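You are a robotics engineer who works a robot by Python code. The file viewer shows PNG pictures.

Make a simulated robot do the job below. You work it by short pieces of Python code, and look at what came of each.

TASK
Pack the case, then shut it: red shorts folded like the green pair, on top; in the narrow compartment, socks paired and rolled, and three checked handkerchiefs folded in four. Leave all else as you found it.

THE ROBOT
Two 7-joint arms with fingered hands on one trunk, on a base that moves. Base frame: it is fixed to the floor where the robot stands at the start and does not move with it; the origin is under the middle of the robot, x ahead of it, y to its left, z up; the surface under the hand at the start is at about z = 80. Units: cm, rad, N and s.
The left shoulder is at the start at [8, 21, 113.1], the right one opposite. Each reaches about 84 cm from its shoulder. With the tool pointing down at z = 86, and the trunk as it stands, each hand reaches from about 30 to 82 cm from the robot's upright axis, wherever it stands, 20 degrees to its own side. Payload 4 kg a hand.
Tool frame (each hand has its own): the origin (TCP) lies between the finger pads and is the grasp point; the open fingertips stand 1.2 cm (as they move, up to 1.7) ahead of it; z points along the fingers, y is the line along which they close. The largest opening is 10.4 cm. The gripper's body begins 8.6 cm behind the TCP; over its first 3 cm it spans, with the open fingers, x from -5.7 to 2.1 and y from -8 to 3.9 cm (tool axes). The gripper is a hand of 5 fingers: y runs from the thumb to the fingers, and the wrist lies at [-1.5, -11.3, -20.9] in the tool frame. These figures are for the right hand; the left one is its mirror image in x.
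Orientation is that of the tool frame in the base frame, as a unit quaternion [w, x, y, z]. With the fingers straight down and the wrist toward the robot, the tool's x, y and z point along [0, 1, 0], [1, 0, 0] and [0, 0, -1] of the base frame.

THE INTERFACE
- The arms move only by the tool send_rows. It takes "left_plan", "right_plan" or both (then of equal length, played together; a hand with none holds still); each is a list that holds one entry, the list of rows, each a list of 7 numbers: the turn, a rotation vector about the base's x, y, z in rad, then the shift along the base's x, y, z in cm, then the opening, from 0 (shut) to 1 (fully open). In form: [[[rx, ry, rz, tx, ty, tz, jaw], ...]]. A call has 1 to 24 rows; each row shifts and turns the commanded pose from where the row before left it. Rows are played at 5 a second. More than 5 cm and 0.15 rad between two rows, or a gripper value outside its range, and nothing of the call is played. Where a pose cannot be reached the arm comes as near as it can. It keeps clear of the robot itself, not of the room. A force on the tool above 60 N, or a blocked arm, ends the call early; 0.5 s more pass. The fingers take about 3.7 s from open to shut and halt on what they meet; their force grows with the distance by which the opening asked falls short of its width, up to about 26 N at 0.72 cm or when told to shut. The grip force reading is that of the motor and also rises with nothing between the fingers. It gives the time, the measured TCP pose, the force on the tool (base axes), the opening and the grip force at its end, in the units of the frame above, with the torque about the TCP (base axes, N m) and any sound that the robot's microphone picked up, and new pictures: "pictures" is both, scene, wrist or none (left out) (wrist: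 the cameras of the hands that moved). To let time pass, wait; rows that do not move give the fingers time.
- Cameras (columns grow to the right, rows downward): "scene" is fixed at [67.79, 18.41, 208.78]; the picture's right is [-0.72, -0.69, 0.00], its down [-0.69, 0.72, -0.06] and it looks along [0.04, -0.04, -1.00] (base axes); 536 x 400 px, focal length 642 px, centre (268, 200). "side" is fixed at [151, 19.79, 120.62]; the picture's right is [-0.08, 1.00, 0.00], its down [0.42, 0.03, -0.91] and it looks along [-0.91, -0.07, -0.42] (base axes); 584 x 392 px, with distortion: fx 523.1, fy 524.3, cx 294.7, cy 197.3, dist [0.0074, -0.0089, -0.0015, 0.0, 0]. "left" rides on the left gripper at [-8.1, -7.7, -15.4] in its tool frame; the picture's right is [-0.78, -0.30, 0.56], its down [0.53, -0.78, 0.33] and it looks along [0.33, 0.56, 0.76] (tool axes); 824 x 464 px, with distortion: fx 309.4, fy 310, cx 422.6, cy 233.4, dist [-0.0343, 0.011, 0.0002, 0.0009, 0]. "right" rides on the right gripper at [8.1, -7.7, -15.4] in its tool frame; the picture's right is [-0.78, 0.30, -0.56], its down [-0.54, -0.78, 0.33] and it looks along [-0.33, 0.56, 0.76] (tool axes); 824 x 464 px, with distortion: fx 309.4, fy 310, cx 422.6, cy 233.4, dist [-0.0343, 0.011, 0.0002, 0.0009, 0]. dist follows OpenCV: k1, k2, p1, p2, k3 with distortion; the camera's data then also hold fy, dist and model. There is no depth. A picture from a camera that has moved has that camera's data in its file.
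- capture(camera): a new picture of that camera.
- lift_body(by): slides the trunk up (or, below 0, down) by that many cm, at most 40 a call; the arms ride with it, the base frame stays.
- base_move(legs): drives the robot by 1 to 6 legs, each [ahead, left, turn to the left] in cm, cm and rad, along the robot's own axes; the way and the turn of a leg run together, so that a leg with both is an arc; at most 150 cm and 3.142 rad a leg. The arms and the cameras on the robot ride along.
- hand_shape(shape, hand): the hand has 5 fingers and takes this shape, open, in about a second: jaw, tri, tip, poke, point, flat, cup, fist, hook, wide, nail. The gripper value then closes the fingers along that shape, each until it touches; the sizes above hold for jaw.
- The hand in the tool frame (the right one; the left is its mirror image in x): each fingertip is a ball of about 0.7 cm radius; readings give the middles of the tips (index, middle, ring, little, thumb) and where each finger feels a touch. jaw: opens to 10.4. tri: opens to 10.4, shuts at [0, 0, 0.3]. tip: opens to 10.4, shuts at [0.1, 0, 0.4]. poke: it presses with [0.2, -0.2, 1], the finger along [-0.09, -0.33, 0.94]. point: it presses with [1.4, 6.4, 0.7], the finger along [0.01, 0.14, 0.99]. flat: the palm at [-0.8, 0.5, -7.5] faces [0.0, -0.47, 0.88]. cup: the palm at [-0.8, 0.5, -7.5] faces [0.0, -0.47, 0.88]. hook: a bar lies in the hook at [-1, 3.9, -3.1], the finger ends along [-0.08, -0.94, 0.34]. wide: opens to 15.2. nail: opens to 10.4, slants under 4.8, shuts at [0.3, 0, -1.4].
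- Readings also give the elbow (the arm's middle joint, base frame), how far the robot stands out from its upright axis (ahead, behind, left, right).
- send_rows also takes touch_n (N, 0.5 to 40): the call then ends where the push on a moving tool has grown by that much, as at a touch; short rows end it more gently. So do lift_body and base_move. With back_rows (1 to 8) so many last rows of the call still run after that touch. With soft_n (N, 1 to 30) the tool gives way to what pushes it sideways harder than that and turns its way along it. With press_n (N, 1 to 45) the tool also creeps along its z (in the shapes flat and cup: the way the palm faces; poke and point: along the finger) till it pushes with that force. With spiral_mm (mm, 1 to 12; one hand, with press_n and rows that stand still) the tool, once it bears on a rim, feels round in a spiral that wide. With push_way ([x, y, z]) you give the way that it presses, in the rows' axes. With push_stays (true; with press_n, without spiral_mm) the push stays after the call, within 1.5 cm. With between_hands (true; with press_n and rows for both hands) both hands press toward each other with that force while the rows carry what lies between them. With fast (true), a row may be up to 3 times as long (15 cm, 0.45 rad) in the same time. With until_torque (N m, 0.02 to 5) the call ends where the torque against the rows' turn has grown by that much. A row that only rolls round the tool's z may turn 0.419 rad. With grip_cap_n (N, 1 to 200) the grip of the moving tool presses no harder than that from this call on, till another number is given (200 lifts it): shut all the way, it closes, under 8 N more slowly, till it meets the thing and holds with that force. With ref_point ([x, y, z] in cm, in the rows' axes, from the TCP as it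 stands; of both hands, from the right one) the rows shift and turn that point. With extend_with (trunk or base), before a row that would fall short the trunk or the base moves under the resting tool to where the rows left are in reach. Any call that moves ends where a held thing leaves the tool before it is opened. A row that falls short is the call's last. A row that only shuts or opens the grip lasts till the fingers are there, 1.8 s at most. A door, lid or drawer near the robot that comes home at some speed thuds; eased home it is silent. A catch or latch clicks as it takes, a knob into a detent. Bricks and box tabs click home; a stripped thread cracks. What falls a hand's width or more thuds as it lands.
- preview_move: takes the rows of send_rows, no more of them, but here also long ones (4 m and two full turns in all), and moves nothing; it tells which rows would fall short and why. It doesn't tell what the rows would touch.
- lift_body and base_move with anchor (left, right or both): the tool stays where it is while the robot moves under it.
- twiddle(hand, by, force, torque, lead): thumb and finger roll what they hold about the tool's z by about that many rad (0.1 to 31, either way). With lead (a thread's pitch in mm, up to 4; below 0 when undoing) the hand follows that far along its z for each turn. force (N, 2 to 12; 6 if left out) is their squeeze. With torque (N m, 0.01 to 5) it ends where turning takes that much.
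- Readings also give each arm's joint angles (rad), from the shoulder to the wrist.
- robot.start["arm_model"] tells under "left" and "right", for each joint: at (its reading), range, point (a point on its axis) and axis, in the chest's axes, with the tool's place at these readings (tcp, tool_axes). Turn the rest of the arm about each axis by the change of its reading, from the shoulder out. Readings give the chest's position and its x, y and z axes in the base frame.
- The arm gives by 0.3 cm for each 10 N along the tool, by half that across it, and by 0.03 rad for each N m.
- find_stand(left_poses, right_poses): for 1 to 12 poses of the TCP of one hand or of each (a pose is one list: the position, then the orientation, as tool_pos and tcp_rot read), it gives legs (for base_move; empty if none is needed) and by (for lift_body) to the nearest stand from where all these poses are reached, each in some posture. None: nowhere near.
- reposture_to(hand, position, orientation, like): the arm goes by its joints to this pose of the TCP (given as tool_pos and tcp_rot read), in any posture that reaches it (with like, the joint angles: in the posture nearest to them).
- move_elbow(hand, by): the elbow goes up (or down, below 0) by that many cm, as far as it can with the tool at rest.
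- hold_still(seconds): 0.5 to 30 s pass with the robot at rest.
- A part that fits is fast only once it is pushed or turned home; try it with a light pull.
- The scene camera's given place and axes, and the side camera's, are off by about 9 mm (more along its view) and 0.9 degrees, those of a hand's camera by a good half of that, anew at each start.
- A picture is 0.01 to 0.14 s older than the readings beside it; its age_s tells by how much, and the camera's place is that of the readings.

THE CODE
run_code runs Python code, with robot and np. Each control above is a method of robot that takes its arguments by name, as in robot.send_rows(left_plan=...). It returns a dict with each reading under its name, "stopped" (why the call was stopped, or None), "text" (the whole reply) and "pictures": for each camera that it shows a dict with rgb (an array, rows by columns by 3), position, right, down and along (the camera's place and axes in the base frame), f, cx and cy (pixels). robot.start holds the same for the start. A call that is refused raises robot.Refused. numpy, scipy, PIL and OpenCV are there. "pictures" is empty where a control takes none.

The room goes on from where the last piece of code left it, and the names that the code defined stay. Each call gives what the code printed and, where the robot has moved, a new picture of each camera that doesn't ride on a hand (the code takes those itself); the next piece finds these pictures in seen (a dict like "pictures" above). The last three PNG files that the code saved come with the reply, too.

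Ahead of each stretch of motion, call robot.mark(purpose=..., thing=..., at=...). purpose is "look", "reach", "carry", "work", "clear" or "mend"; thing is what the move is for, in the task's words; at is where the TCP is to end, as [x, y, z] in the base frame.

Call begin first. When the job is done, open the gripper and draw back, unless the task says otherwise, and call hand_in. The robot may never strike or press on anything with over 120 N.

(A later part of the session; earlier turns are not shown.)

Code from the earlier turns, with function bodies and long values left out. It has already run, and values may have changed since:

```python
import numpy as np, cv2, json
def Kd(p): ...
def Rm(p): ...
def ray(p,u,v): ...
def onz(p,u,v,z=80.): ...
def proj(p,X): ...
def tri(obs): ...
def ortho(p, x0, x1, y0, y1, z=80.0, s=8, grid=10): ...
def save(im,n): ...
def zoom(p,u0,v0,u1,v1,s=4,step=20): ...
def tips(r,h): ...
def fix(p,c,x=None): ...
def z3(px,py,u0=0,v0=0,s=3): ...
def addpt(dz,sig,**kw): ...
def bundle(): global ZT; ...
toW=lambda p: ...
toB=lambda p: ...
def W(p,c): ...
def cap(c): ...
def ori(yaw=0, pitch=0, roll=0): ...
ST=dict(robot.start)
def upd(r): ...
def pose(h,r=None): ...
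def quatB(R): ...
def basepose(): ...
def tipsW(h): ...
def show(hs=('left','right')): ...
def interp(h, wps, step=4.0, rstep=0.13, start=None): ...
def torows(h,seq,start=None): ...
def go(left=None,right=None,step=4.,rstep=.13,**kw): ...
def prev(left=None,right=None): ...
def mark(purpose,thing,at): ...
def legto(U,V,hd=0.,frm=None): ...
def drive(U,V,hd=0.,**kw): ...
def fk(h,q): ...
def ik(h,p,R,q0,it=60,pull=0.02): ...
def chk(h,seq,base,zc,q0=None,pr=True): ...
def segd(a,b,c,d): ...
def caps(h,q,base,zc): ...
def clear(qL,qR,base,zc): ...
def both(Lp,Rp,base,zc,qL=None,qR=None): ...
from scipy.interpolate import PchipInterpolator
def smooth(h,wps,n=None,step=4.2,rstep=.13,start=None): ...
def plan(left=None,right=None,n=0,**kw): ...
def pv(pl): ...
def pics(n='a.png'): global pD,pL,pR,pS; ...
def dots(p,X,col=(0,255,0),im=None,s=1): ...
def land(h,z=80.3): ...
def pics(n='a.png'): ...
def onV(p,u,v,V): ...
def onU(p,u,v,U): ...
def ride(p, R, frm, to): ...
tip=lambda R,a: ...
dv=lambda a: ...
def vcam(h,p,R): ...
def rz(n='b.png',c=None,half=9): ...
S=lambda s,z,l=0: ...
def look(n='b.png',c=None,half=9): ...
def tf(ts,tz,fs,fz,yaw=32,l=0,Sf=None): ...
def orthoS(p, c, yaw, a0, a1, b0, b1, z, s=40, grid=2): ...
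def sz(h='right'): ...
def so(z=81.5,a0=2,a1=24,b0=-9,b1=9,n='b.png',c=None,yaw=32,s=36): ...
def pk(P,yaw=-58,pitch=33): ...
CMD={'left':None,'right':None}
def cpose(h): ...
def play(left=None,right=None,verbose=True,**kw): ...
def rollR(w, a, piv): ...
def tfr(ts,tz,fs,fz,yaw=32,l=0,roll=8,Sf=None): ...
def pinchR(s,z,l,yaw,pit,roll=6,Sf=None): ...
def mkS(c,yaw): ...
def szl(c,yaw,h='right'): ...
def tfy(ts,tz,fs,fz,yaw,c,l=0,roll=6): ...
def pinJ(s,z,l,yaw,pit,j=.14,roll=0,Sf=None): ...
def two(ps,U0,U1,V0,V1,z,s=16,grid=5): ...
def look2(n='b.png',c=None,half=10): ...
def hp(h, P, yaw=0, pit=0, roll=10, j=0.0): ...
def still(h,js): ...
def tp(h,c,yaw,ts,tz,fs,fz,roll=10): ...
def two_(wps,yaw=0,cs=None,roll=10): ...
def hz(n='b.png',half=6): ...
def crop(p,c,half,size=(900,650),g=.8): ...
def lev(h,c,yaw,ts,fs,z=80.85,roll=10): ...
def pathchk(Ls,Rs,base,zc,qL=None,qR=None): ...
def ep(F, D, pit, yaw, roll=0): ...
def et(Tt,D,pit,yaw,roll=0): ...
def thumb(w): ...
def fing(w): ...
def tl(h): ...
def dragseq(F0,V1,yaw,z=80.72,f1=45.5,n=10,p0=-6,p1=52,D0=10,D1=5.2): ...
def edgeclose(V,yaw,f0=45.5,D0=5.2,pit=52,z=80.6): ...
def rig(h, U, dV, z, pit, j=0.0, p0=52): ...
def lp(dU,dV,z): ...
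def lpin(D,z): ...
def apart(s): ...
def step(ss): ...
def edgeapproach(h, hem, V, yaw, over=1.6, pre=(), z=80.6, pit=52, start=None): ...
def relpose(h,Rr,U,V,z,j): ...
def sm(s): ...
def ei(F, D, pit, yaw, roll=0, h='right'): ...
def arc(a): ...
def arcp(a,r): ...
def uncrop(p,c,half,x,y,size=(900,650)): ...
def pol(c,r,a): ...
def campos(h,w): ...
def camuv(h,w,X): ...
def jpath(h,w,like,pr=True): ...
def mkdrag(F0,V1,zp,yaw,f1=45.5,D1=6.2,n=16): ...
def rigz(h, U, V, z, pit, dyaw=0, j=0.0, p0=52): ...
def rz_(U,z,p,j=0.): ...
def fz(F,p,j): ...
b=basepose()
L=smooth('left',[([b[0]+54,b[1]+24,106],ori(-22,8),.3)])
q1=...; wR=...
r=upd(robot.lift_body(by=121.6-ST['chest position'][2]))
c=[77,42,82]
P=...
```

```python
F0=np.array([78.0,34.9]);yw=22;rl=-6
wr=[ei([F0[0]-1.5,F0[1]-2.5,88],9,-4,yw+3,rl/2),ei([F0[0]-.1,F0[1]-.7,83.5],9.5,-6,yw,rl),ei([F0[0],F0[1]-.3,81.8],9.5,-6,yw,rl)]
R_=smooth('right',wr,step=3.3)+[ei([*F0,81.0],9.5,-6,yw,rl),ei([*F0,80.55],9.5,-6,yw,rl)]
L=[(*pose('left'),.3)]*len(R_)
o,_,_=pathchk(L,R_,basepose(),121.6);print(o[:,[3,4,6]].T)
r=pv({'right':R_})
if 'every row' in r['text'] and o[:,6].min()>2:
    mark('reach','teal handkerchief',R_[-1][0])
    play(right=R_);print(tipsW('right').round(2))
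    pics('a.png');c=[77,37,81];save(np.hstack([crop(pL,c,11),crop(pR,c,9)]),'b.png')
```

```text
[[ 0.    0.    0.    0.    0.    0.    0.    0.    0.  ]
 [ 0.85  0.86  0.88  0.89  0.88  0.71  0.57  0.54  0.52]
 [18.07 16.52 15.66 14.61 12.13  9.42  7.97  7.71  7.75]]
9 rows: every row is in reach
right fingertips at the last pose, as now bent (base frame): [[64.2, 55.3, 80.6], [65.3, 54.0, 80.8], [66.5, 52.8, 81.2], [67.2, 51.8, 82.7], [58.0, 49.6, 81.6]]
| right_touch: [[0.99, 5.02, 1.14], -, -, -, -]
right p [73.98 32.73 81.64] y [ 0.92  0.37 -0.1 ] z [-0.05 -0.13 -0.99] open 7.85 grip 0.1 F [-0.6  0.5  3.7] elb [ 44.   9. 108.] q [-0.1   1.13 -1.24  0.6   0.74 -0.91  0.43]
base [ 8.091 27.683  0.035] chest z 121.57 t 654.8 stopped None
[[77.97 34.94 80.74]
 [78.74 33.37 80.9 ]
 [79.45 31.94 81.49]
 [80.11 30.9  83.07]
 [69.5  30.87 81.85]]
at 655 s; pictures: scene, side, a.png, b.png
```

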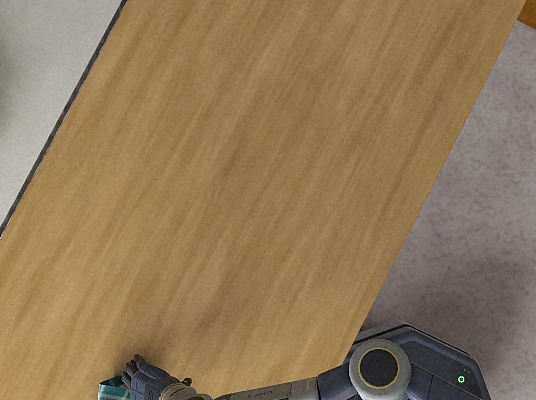

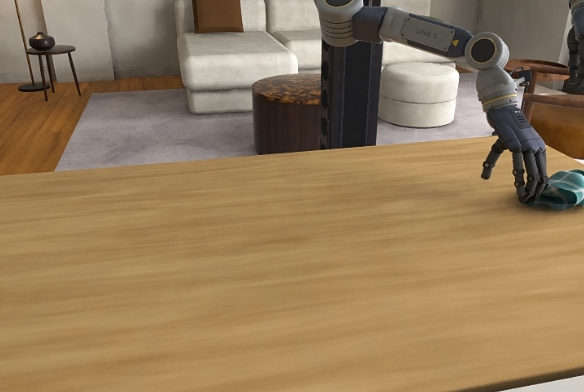

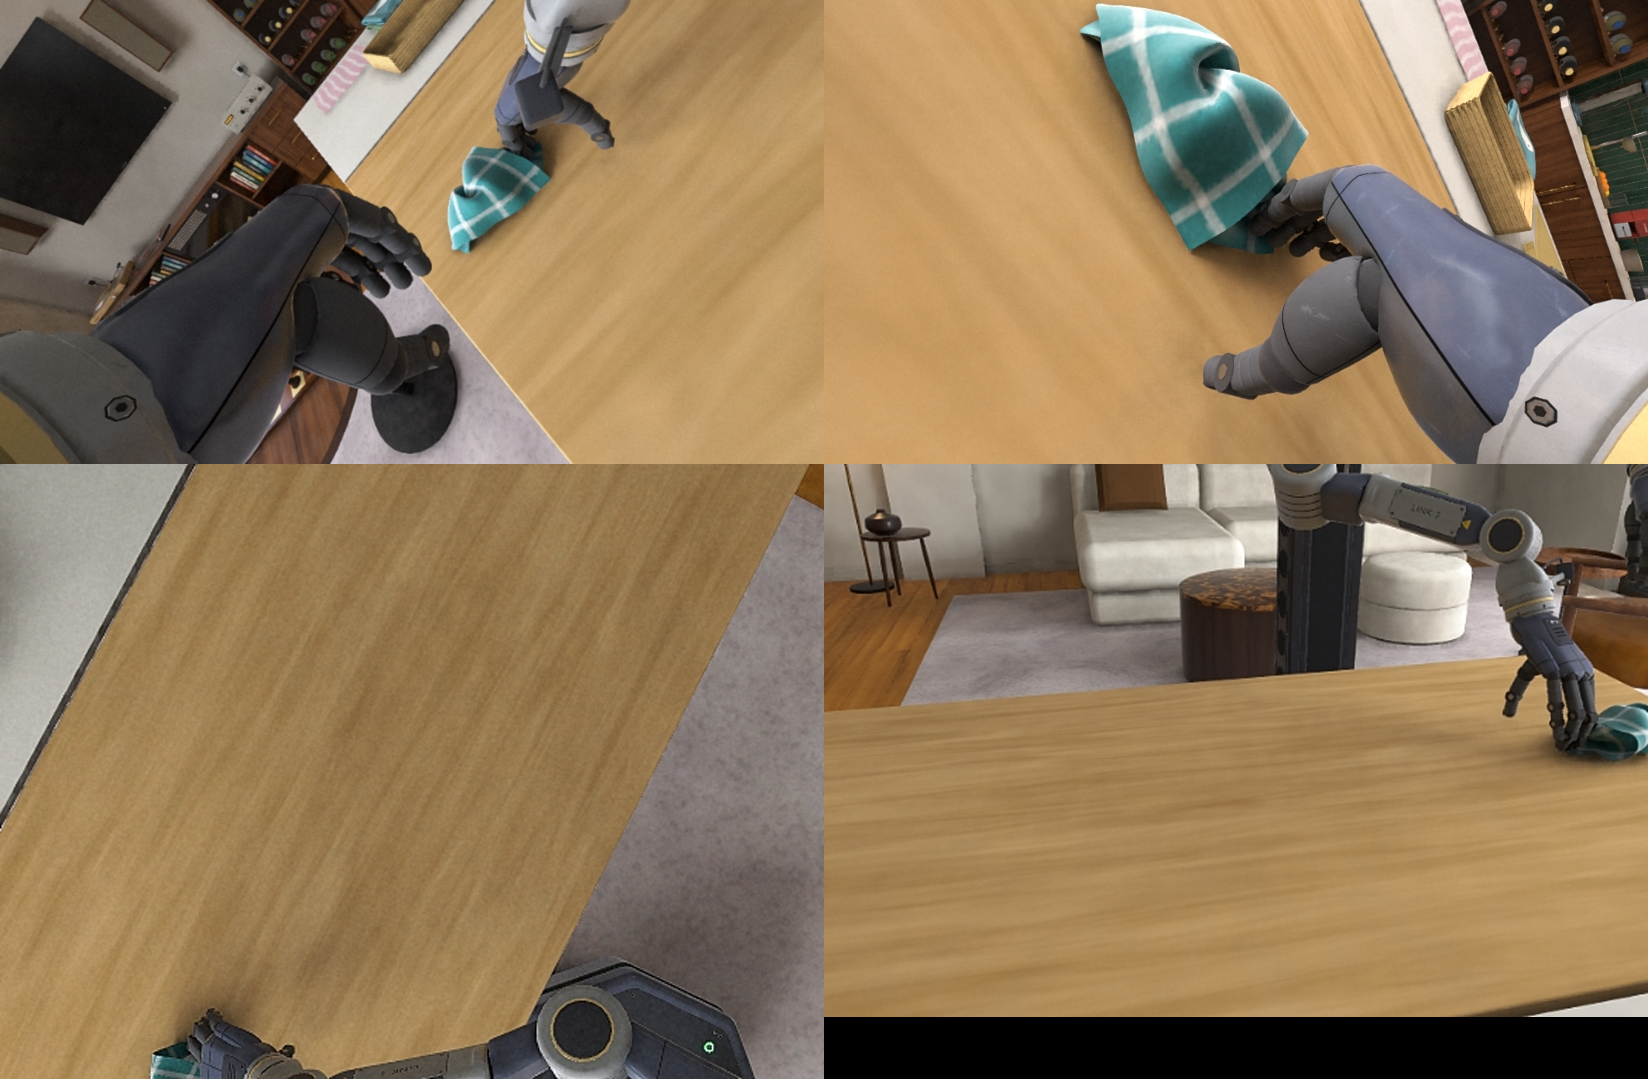

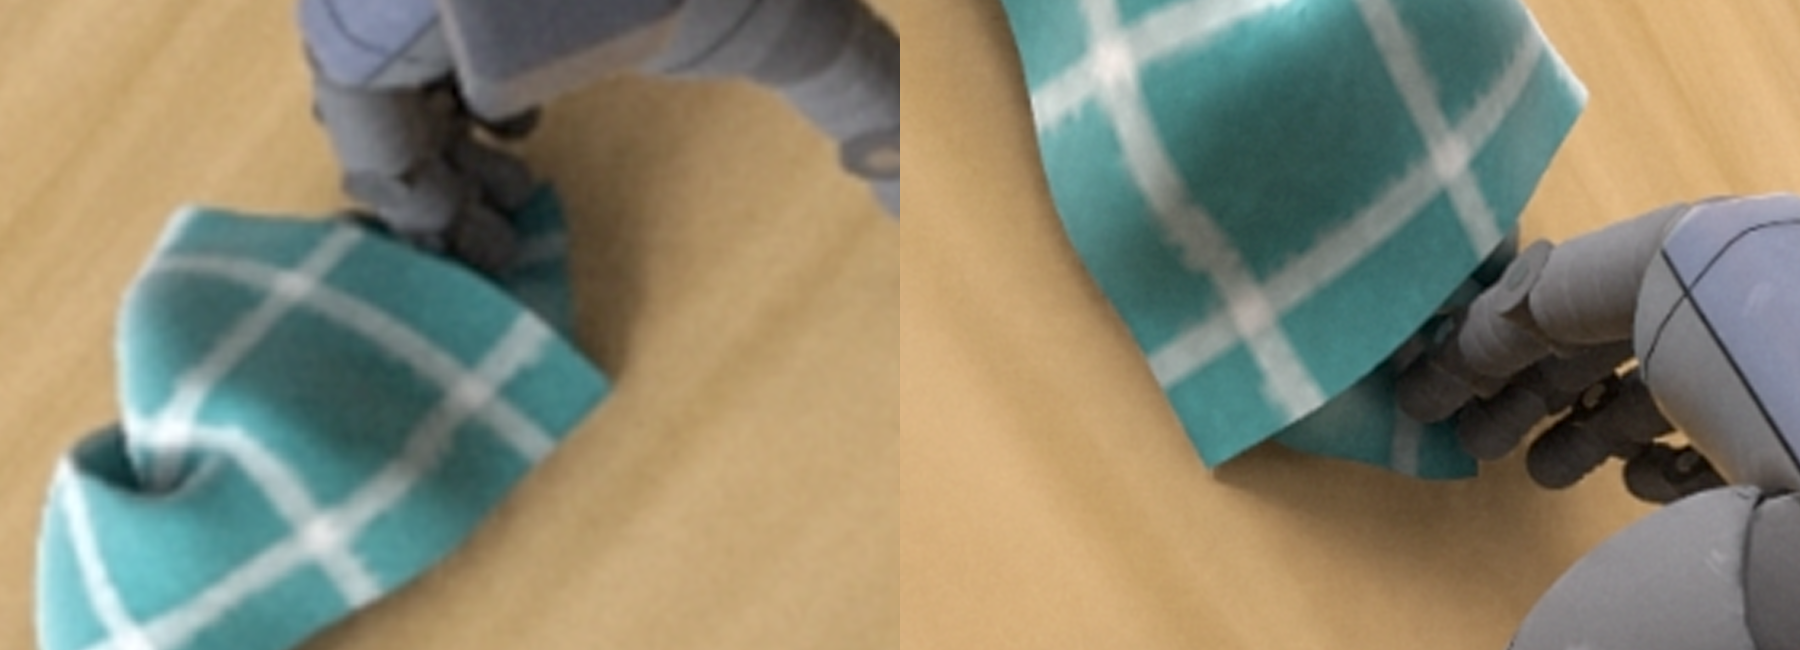

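```python
mark('carry','teal handkerchief',[44,-13,80])
drive(-4,-5,0);print(tipsW('right').round(2))
CMD['right']=None
pics('a.png');c=tipsW('right')[0]+[2,5,1];save(np.vstack([np.hstack([crop(pL,c,13),crop(pR,c,11)]),np.hstack([crop(pD,c,13),crop(pS,c,13)])]),'b.png')
```

```text
left p [50.19 18.6  97.15] y [ 0.91 -0.4   0.14] z [ 0.13 -0.06 -0.99] open 3.24 grip 0.0 F [0.5 0.5 0.7] elb [ 14.  45. 118.] q [ 1.15  1.46 -1.67  1.75  1.22 -0.72  0.32]
right p [61.7  -2.4  81.65] y [ 0.94  0.33 -0.09] z [-0.05 -0.13 -0.99] open 7.92 grip 0.2 F [-0.8 -2.7  5.9] elb [ 30. -25. 108.] q [-0.1   1.13 -1.24  0.6   0.73 -0.9   0.43]
base [-4.749 -3.71  -0.011] chest z 121.57 t 657.6 stopped None
[[65.78 -0.5  80.77]
 [66.48 -1.98 80.92]
 [67.12 -3.45 81.52]
 [67.73 -4.52 83.1 ]
 [57.13 -4.05 81.85]]
at 658 s; pictures: scene, side, a.png, b.png
```

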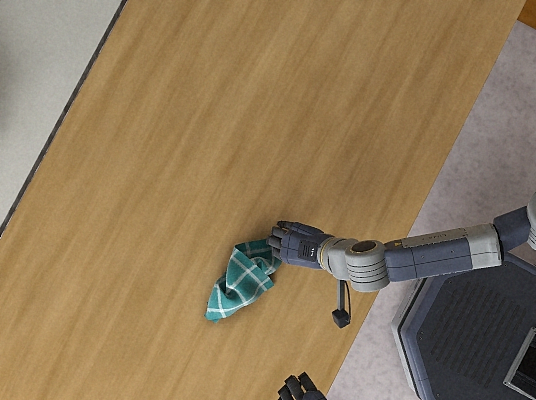

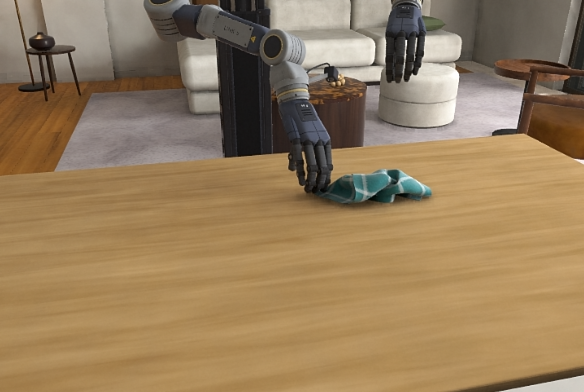

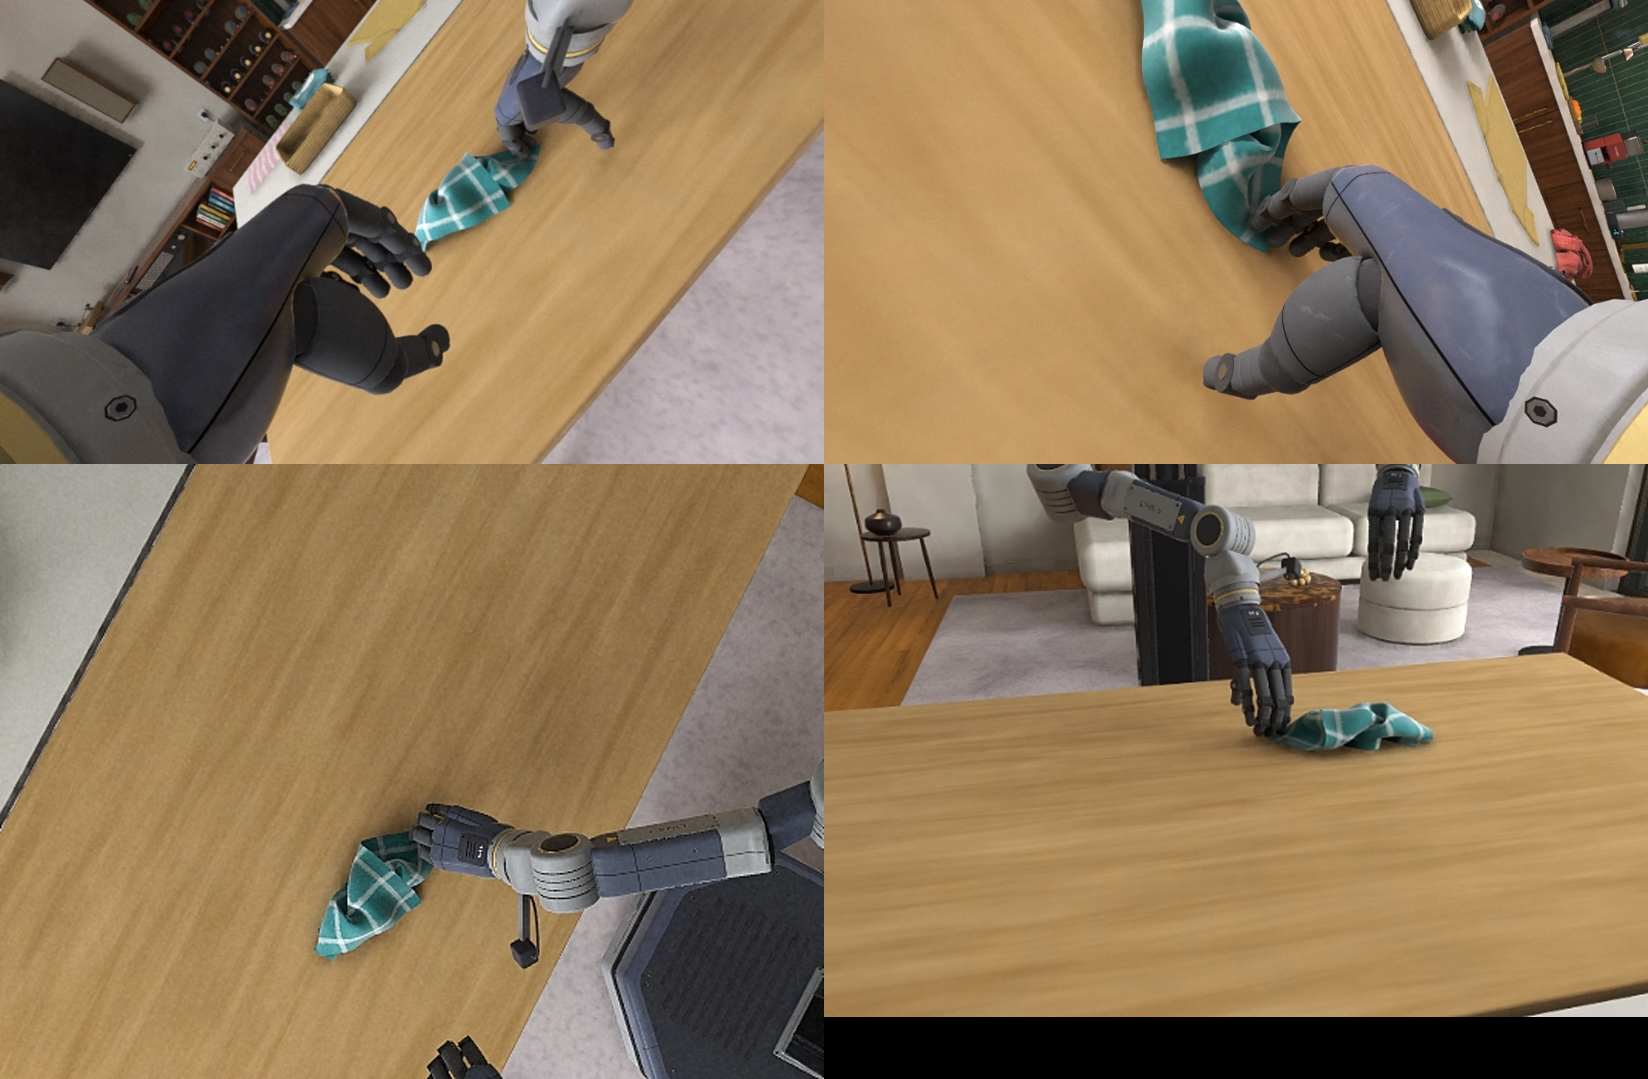

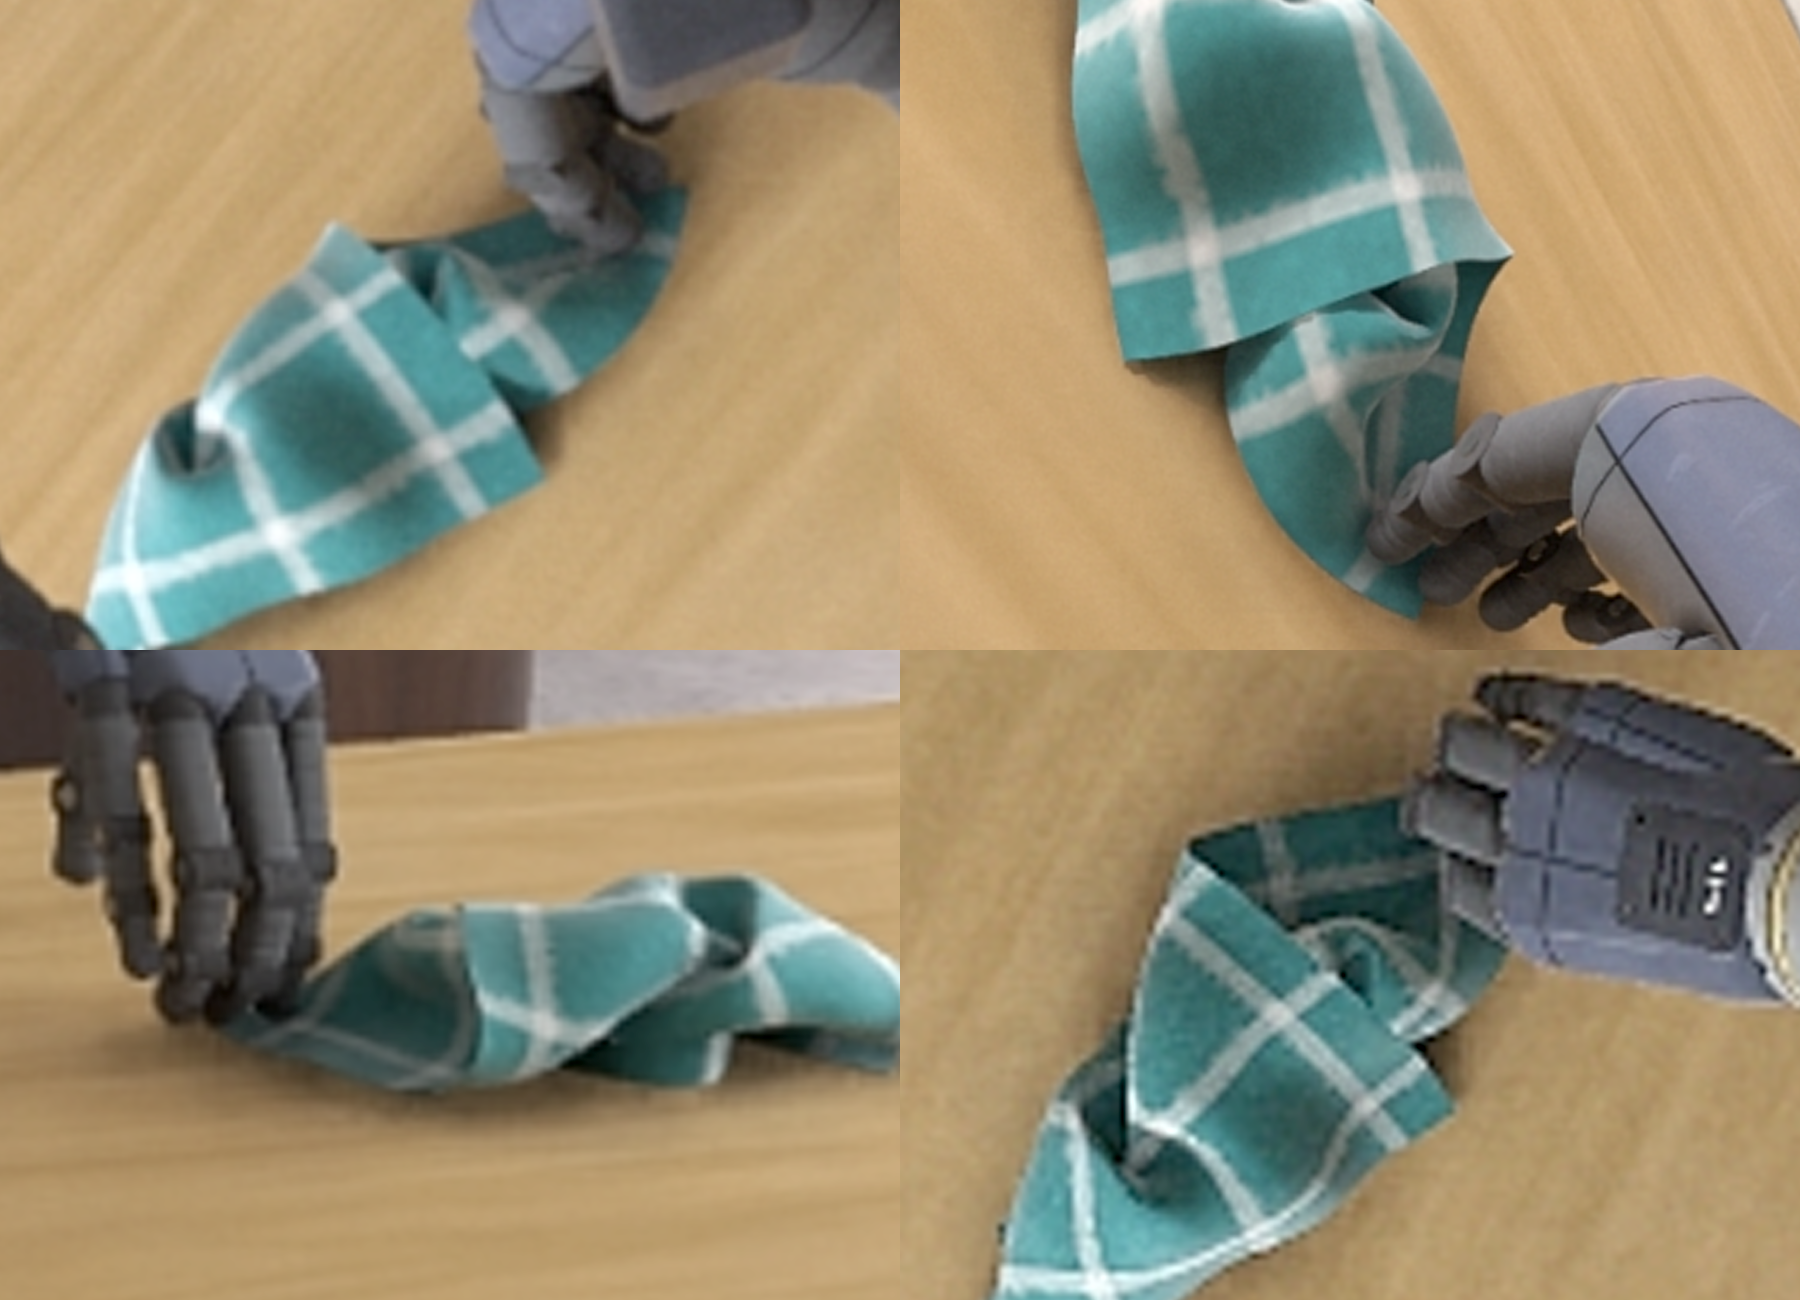

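```python
ip=PchipInterpolator([0,.33,.66,1],np.array([[65.75,-.5],[59.5,-7],[52.3,-11],[45.3,-12.3]]))
R_=[]
for i in range(1,13):
    s=i/12;u=.4*sm(s)+.6*s;F=ip(u)
    R_.append(ei([*F,80.55],9.5-1.5*np.clip((i-9)/3,0,1),-6+22*np.clip((i-8)/4,0,1),20,-6))
print([thumb(w).round(1).tolist() for w in R_[6:]])
L=smooth('left',[([50,14,90],ori(-48,30),.3)],n=12)
o,_,_=pathchk(L,R_,basepose(),121.6);print(o[:,[0,3,6]].T)
r=pv({'left':L,'right':R_})
if 'every row' in r['text'] and o[:,6].min()>2:
    p,R=pose('right');CMD['right']=(p-[0,0,.2],R)
    play(left=L,right=R_);print(tipsW('right').round(2))
    pics('a.png');c=tipsW('right')[0]+[1,2,0];save(np.hstack([crop(pL,c,9),crop(pR,c,7)]),'b.png')
```

```text
[[44.9, -14.3, 81.7], [42.9, -15.0, 81.7], [40.9, -15.5, 80.8], [39.7, -15.7, 79.9], [38.8, -15.7, 79.1], [38.2, -15.5, 78.5]]
[[ 0.    0.    0.    0.    0.    0.    0.    0.    0.    0.    0.    0.  ]
 [ 0.    0.    0.    0.    0.    0.    0.    0.    0.    0.    0.    0.  ]
 [ 8.86  9.96 11.3  12.74 14.27 15.92 17.47 18.7  20.84 22.55 22.88 23.02]]
12 rows: every row is in reach
left fingertips at the last pose, as now bent (base frame): [[45.5, 25.9, 90.8], [46.4, 27.3, 90.8], [47.1, 28.9, 91.1], [47.5, 30.4, 92.3], [42.4, 28.5, 88.6]]
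right fingertips at the last pose, as now bent (base frame): [[47.5, 1.6, 80.8], [48.5, 0.0, 80.9], [49.4, -1.3, 81.5], [49.8, -2.6, 83.1], [40.5, -4.5, 78.3]]
left p [49.96 13.7  90.01] y [ 0.58 -0.64  0.5 ] z [ 0.34 -0.37 -0.87] open 3.24 grip 0.1 F [-0.2  1.4  1.3] elb [  9.  40. 103.] q [ 1.28  0.92 -1.62  1.53  1.87 -0.61 -1.07]
right p [ 41.76 -14.2   80.1 ] y [0.9  0.33 0.28] z [ 0.3  -0.01 -0.95] open 6.46 grip 0.0 F [-0.5 -1.4 -2.4] elb [  6. -42.  96.] q [ 1.3   0.57 -2.09  1.82 -0.18 -0.79  0.75]
base [-4.749 -3.71  -0.011] chest z 121.5 t 661.4 stopped None
[[ 45.28 -12.24  80.78]
 [ 45.76 -13.94  80.99]
 [ 46.22 -15.53  81.54]
 [ 46.52 -16.69  82.99]
 [ 38.15 -15.55  78.64]]
at 661 s; pictures: scene, side, a.png, b.png
```

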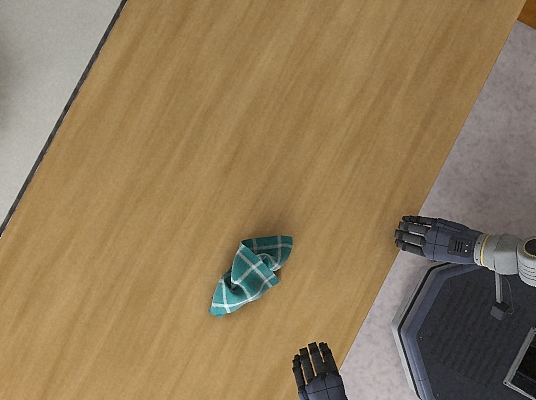

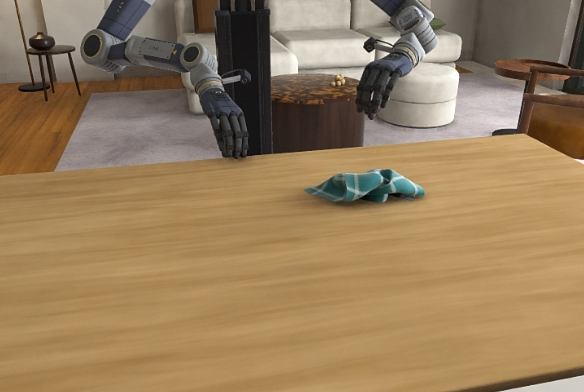

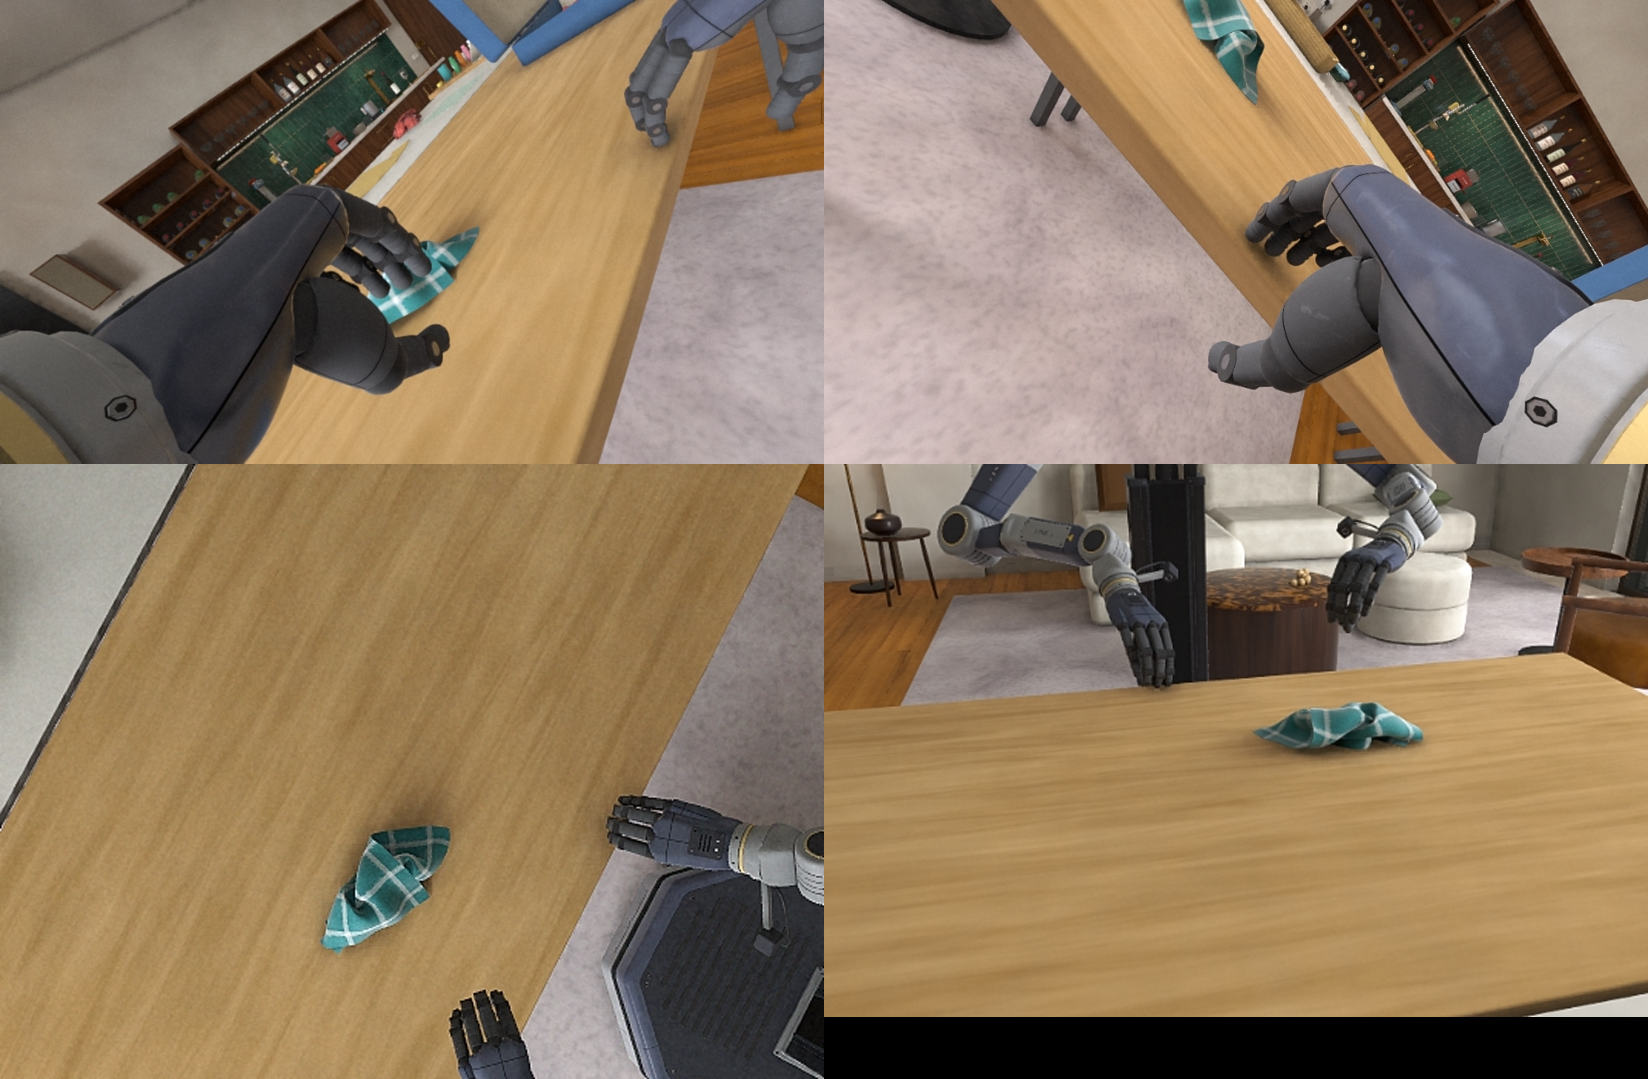

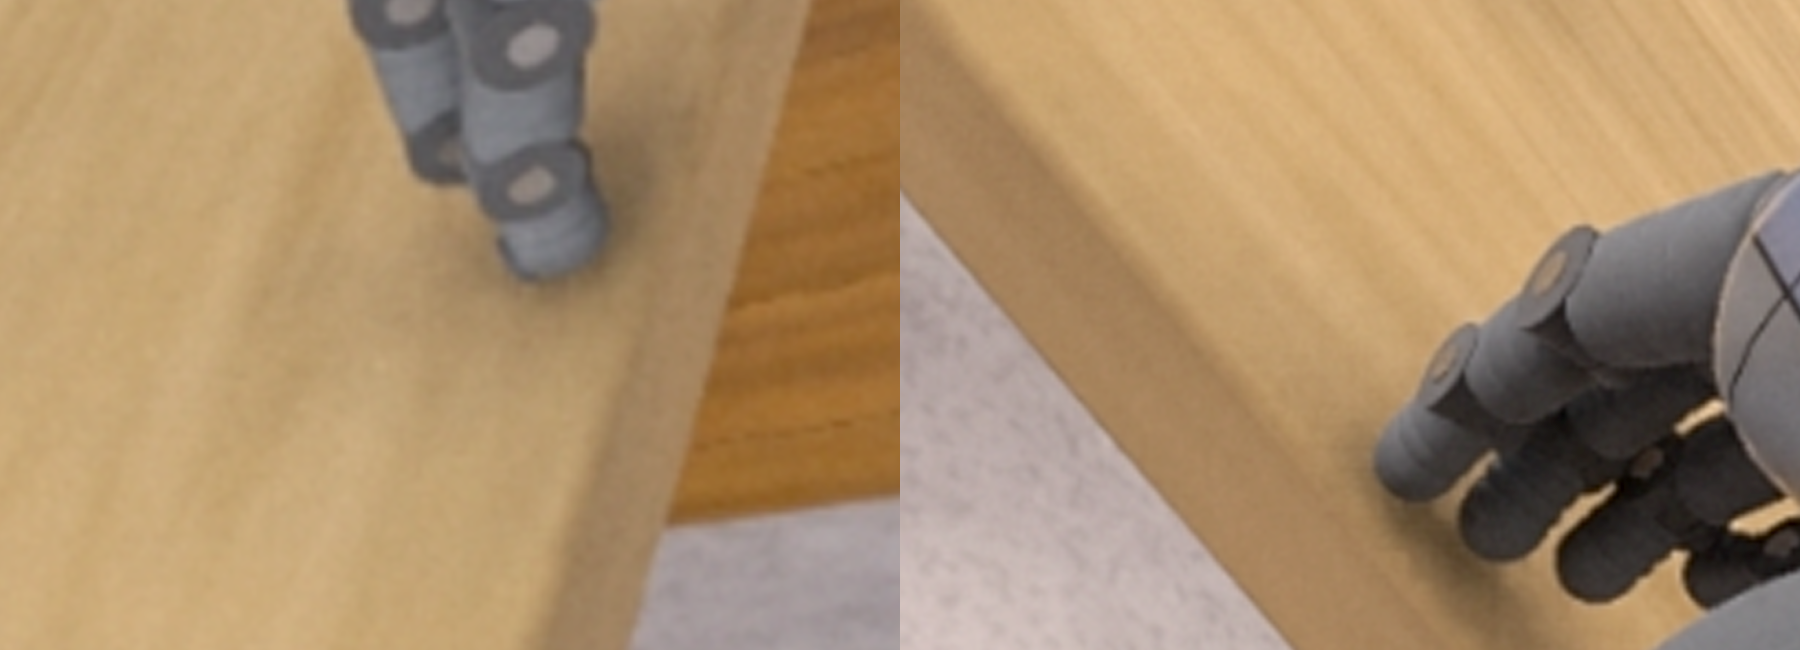

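```python
save(two([pS,pL,pR],56,80,-8,22,80.3,s=20,grid=2),'b.png')
c=[66,6,81.5];save(np.hstack([crop(pS,c,15),crop(pD,c,15)]),'a.png')
```

```text
at 661 s; pictures: b.png, a.png
```

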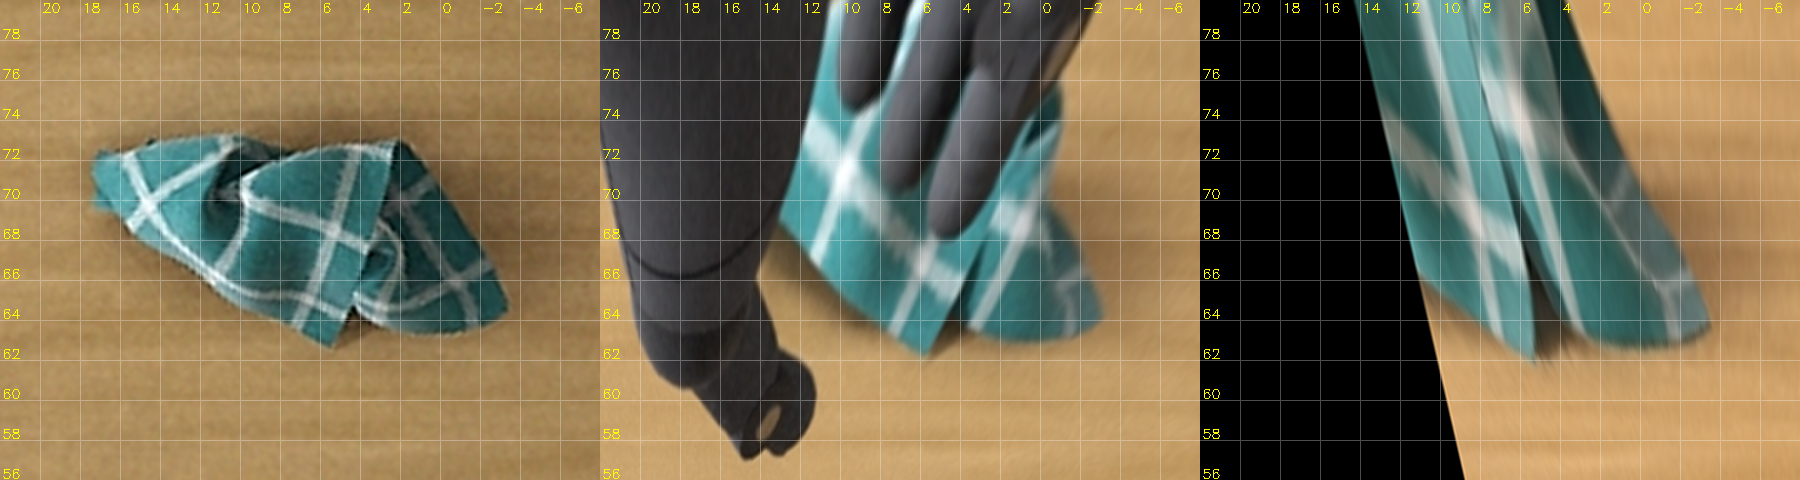

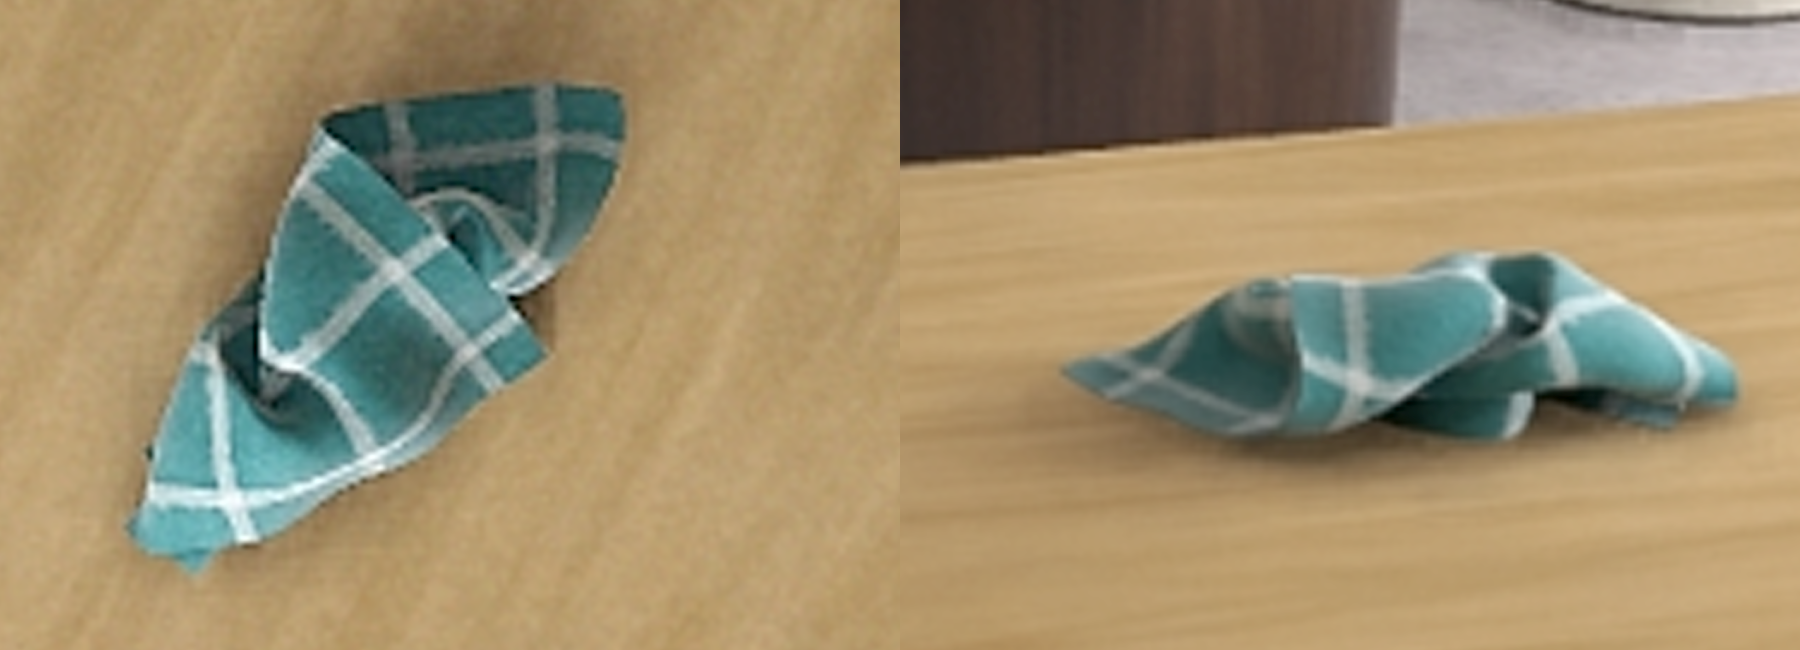

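```python
F0=np.array([66.0,-.3]);zp=80.5
a=smooth('right',[ei([45.6,-12.2,83.8],8,10,20,-6),ei([55,-8,86],9,-4,20,-6),ei([65.4,-1.3,83.6],9.5,-6,20,-6),ei([*F0,81.7],9.5,-6,20,-6)],step=3.8)+[ei([*F0,80.9],9.5,-6,20,-6),ei([*F0,zp],9.5,-6,20,-6)]
print([thumb(w).round(1).tolist() for w in a[:5]])
ip=PchipInterpolator([0,.33,.66,1],np.array([F0,[59.5,-6.5],[52.3,-10.5],[45.4,-11.8]]))
dr=[];n=16
for i in range(1,n+1):
    s=i/n;u=.35*sm(s)+.65*(1-(1-s)**1.7);F=ip(u);k=np.clip((i-8)/8,0,1)
    dr.append(ei([*F,zp],9.5-4.3*np.clip((i-9)/7,0,1),-6+58*k,20-4*k,-6*(1-k)))
print([thumb(w).round(1).tolist() for w in dr[6:]])
r=pv({'right':a+dr})
if 'every row' in r['text']:
    mark('mend','teal handkerchief',a[-1][0])
    CMD['right']=None
    play(right=a);print(tipsW('right')[0].round(2))
    if ST['right_wrist_force'][2]>2.5:
        mark('carry','teal handkerchief',dr[-1][0])
        CMD['right']=a[-1][:2]
        play(right=dr);print(tipsW('right').round(2))
    pics('a.png');c=tipsW('right')[0]+[1,2,0];save(np.hstack([crop(pL,c,9),crop(pR,c,7)]),'b.png')
```

```text
[[38.4, -15.5, 82.6], [40.2, -14.7, 84.6], [43.7, -13.1, 86.1], [47.1, -11.5, 86.8], [50.4, -9.7, 86.6]]
[[46.1, -13.3, 81.6], [44.4, -14.0, 81.6], [42.7, -14.4, 80.4], [41.9, -14.5, 79.3], [41.4, -14.5, 78.4], [41.1, -14.4, 77.6], [41.1, -14.1, 77.0], [41.3, -13.9, 76.7], [41.7, -13.6, 76.5], [42.4, -13.3, 76.4]]
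26 rows: every row is in reach
right fingertips at the last pose, as now bent (base frame): [[47.6, 2.0, 81.6], [48.5, 0.5, 81.5], [49.2, -1.0, 81.8], [49.2, -2.7, 82.9], [43.6, -1.2, 75.3]]
| right_touch: [[1.03, 5.12, 1.08], -, -, -, -]
right p [61.79 -2.27 81.67] y [ 0.94  0.34 -0.1 ] z [-0.06 -0.13 -0.99] open 7.92 grip 0.2 F [0.7 1.2 2.1] elb [ 30. -24. 107.] q [-0.12  1.12 -1.15  0.58  0.69 -0.92  0.38]
base [-4.749 -3.71  -0.011] chest z 121.57 t 663.7 stopped None
[65.97 -0.25 80.7 ]
at 664 s; pictures: scene, side, a.png, b.png
```

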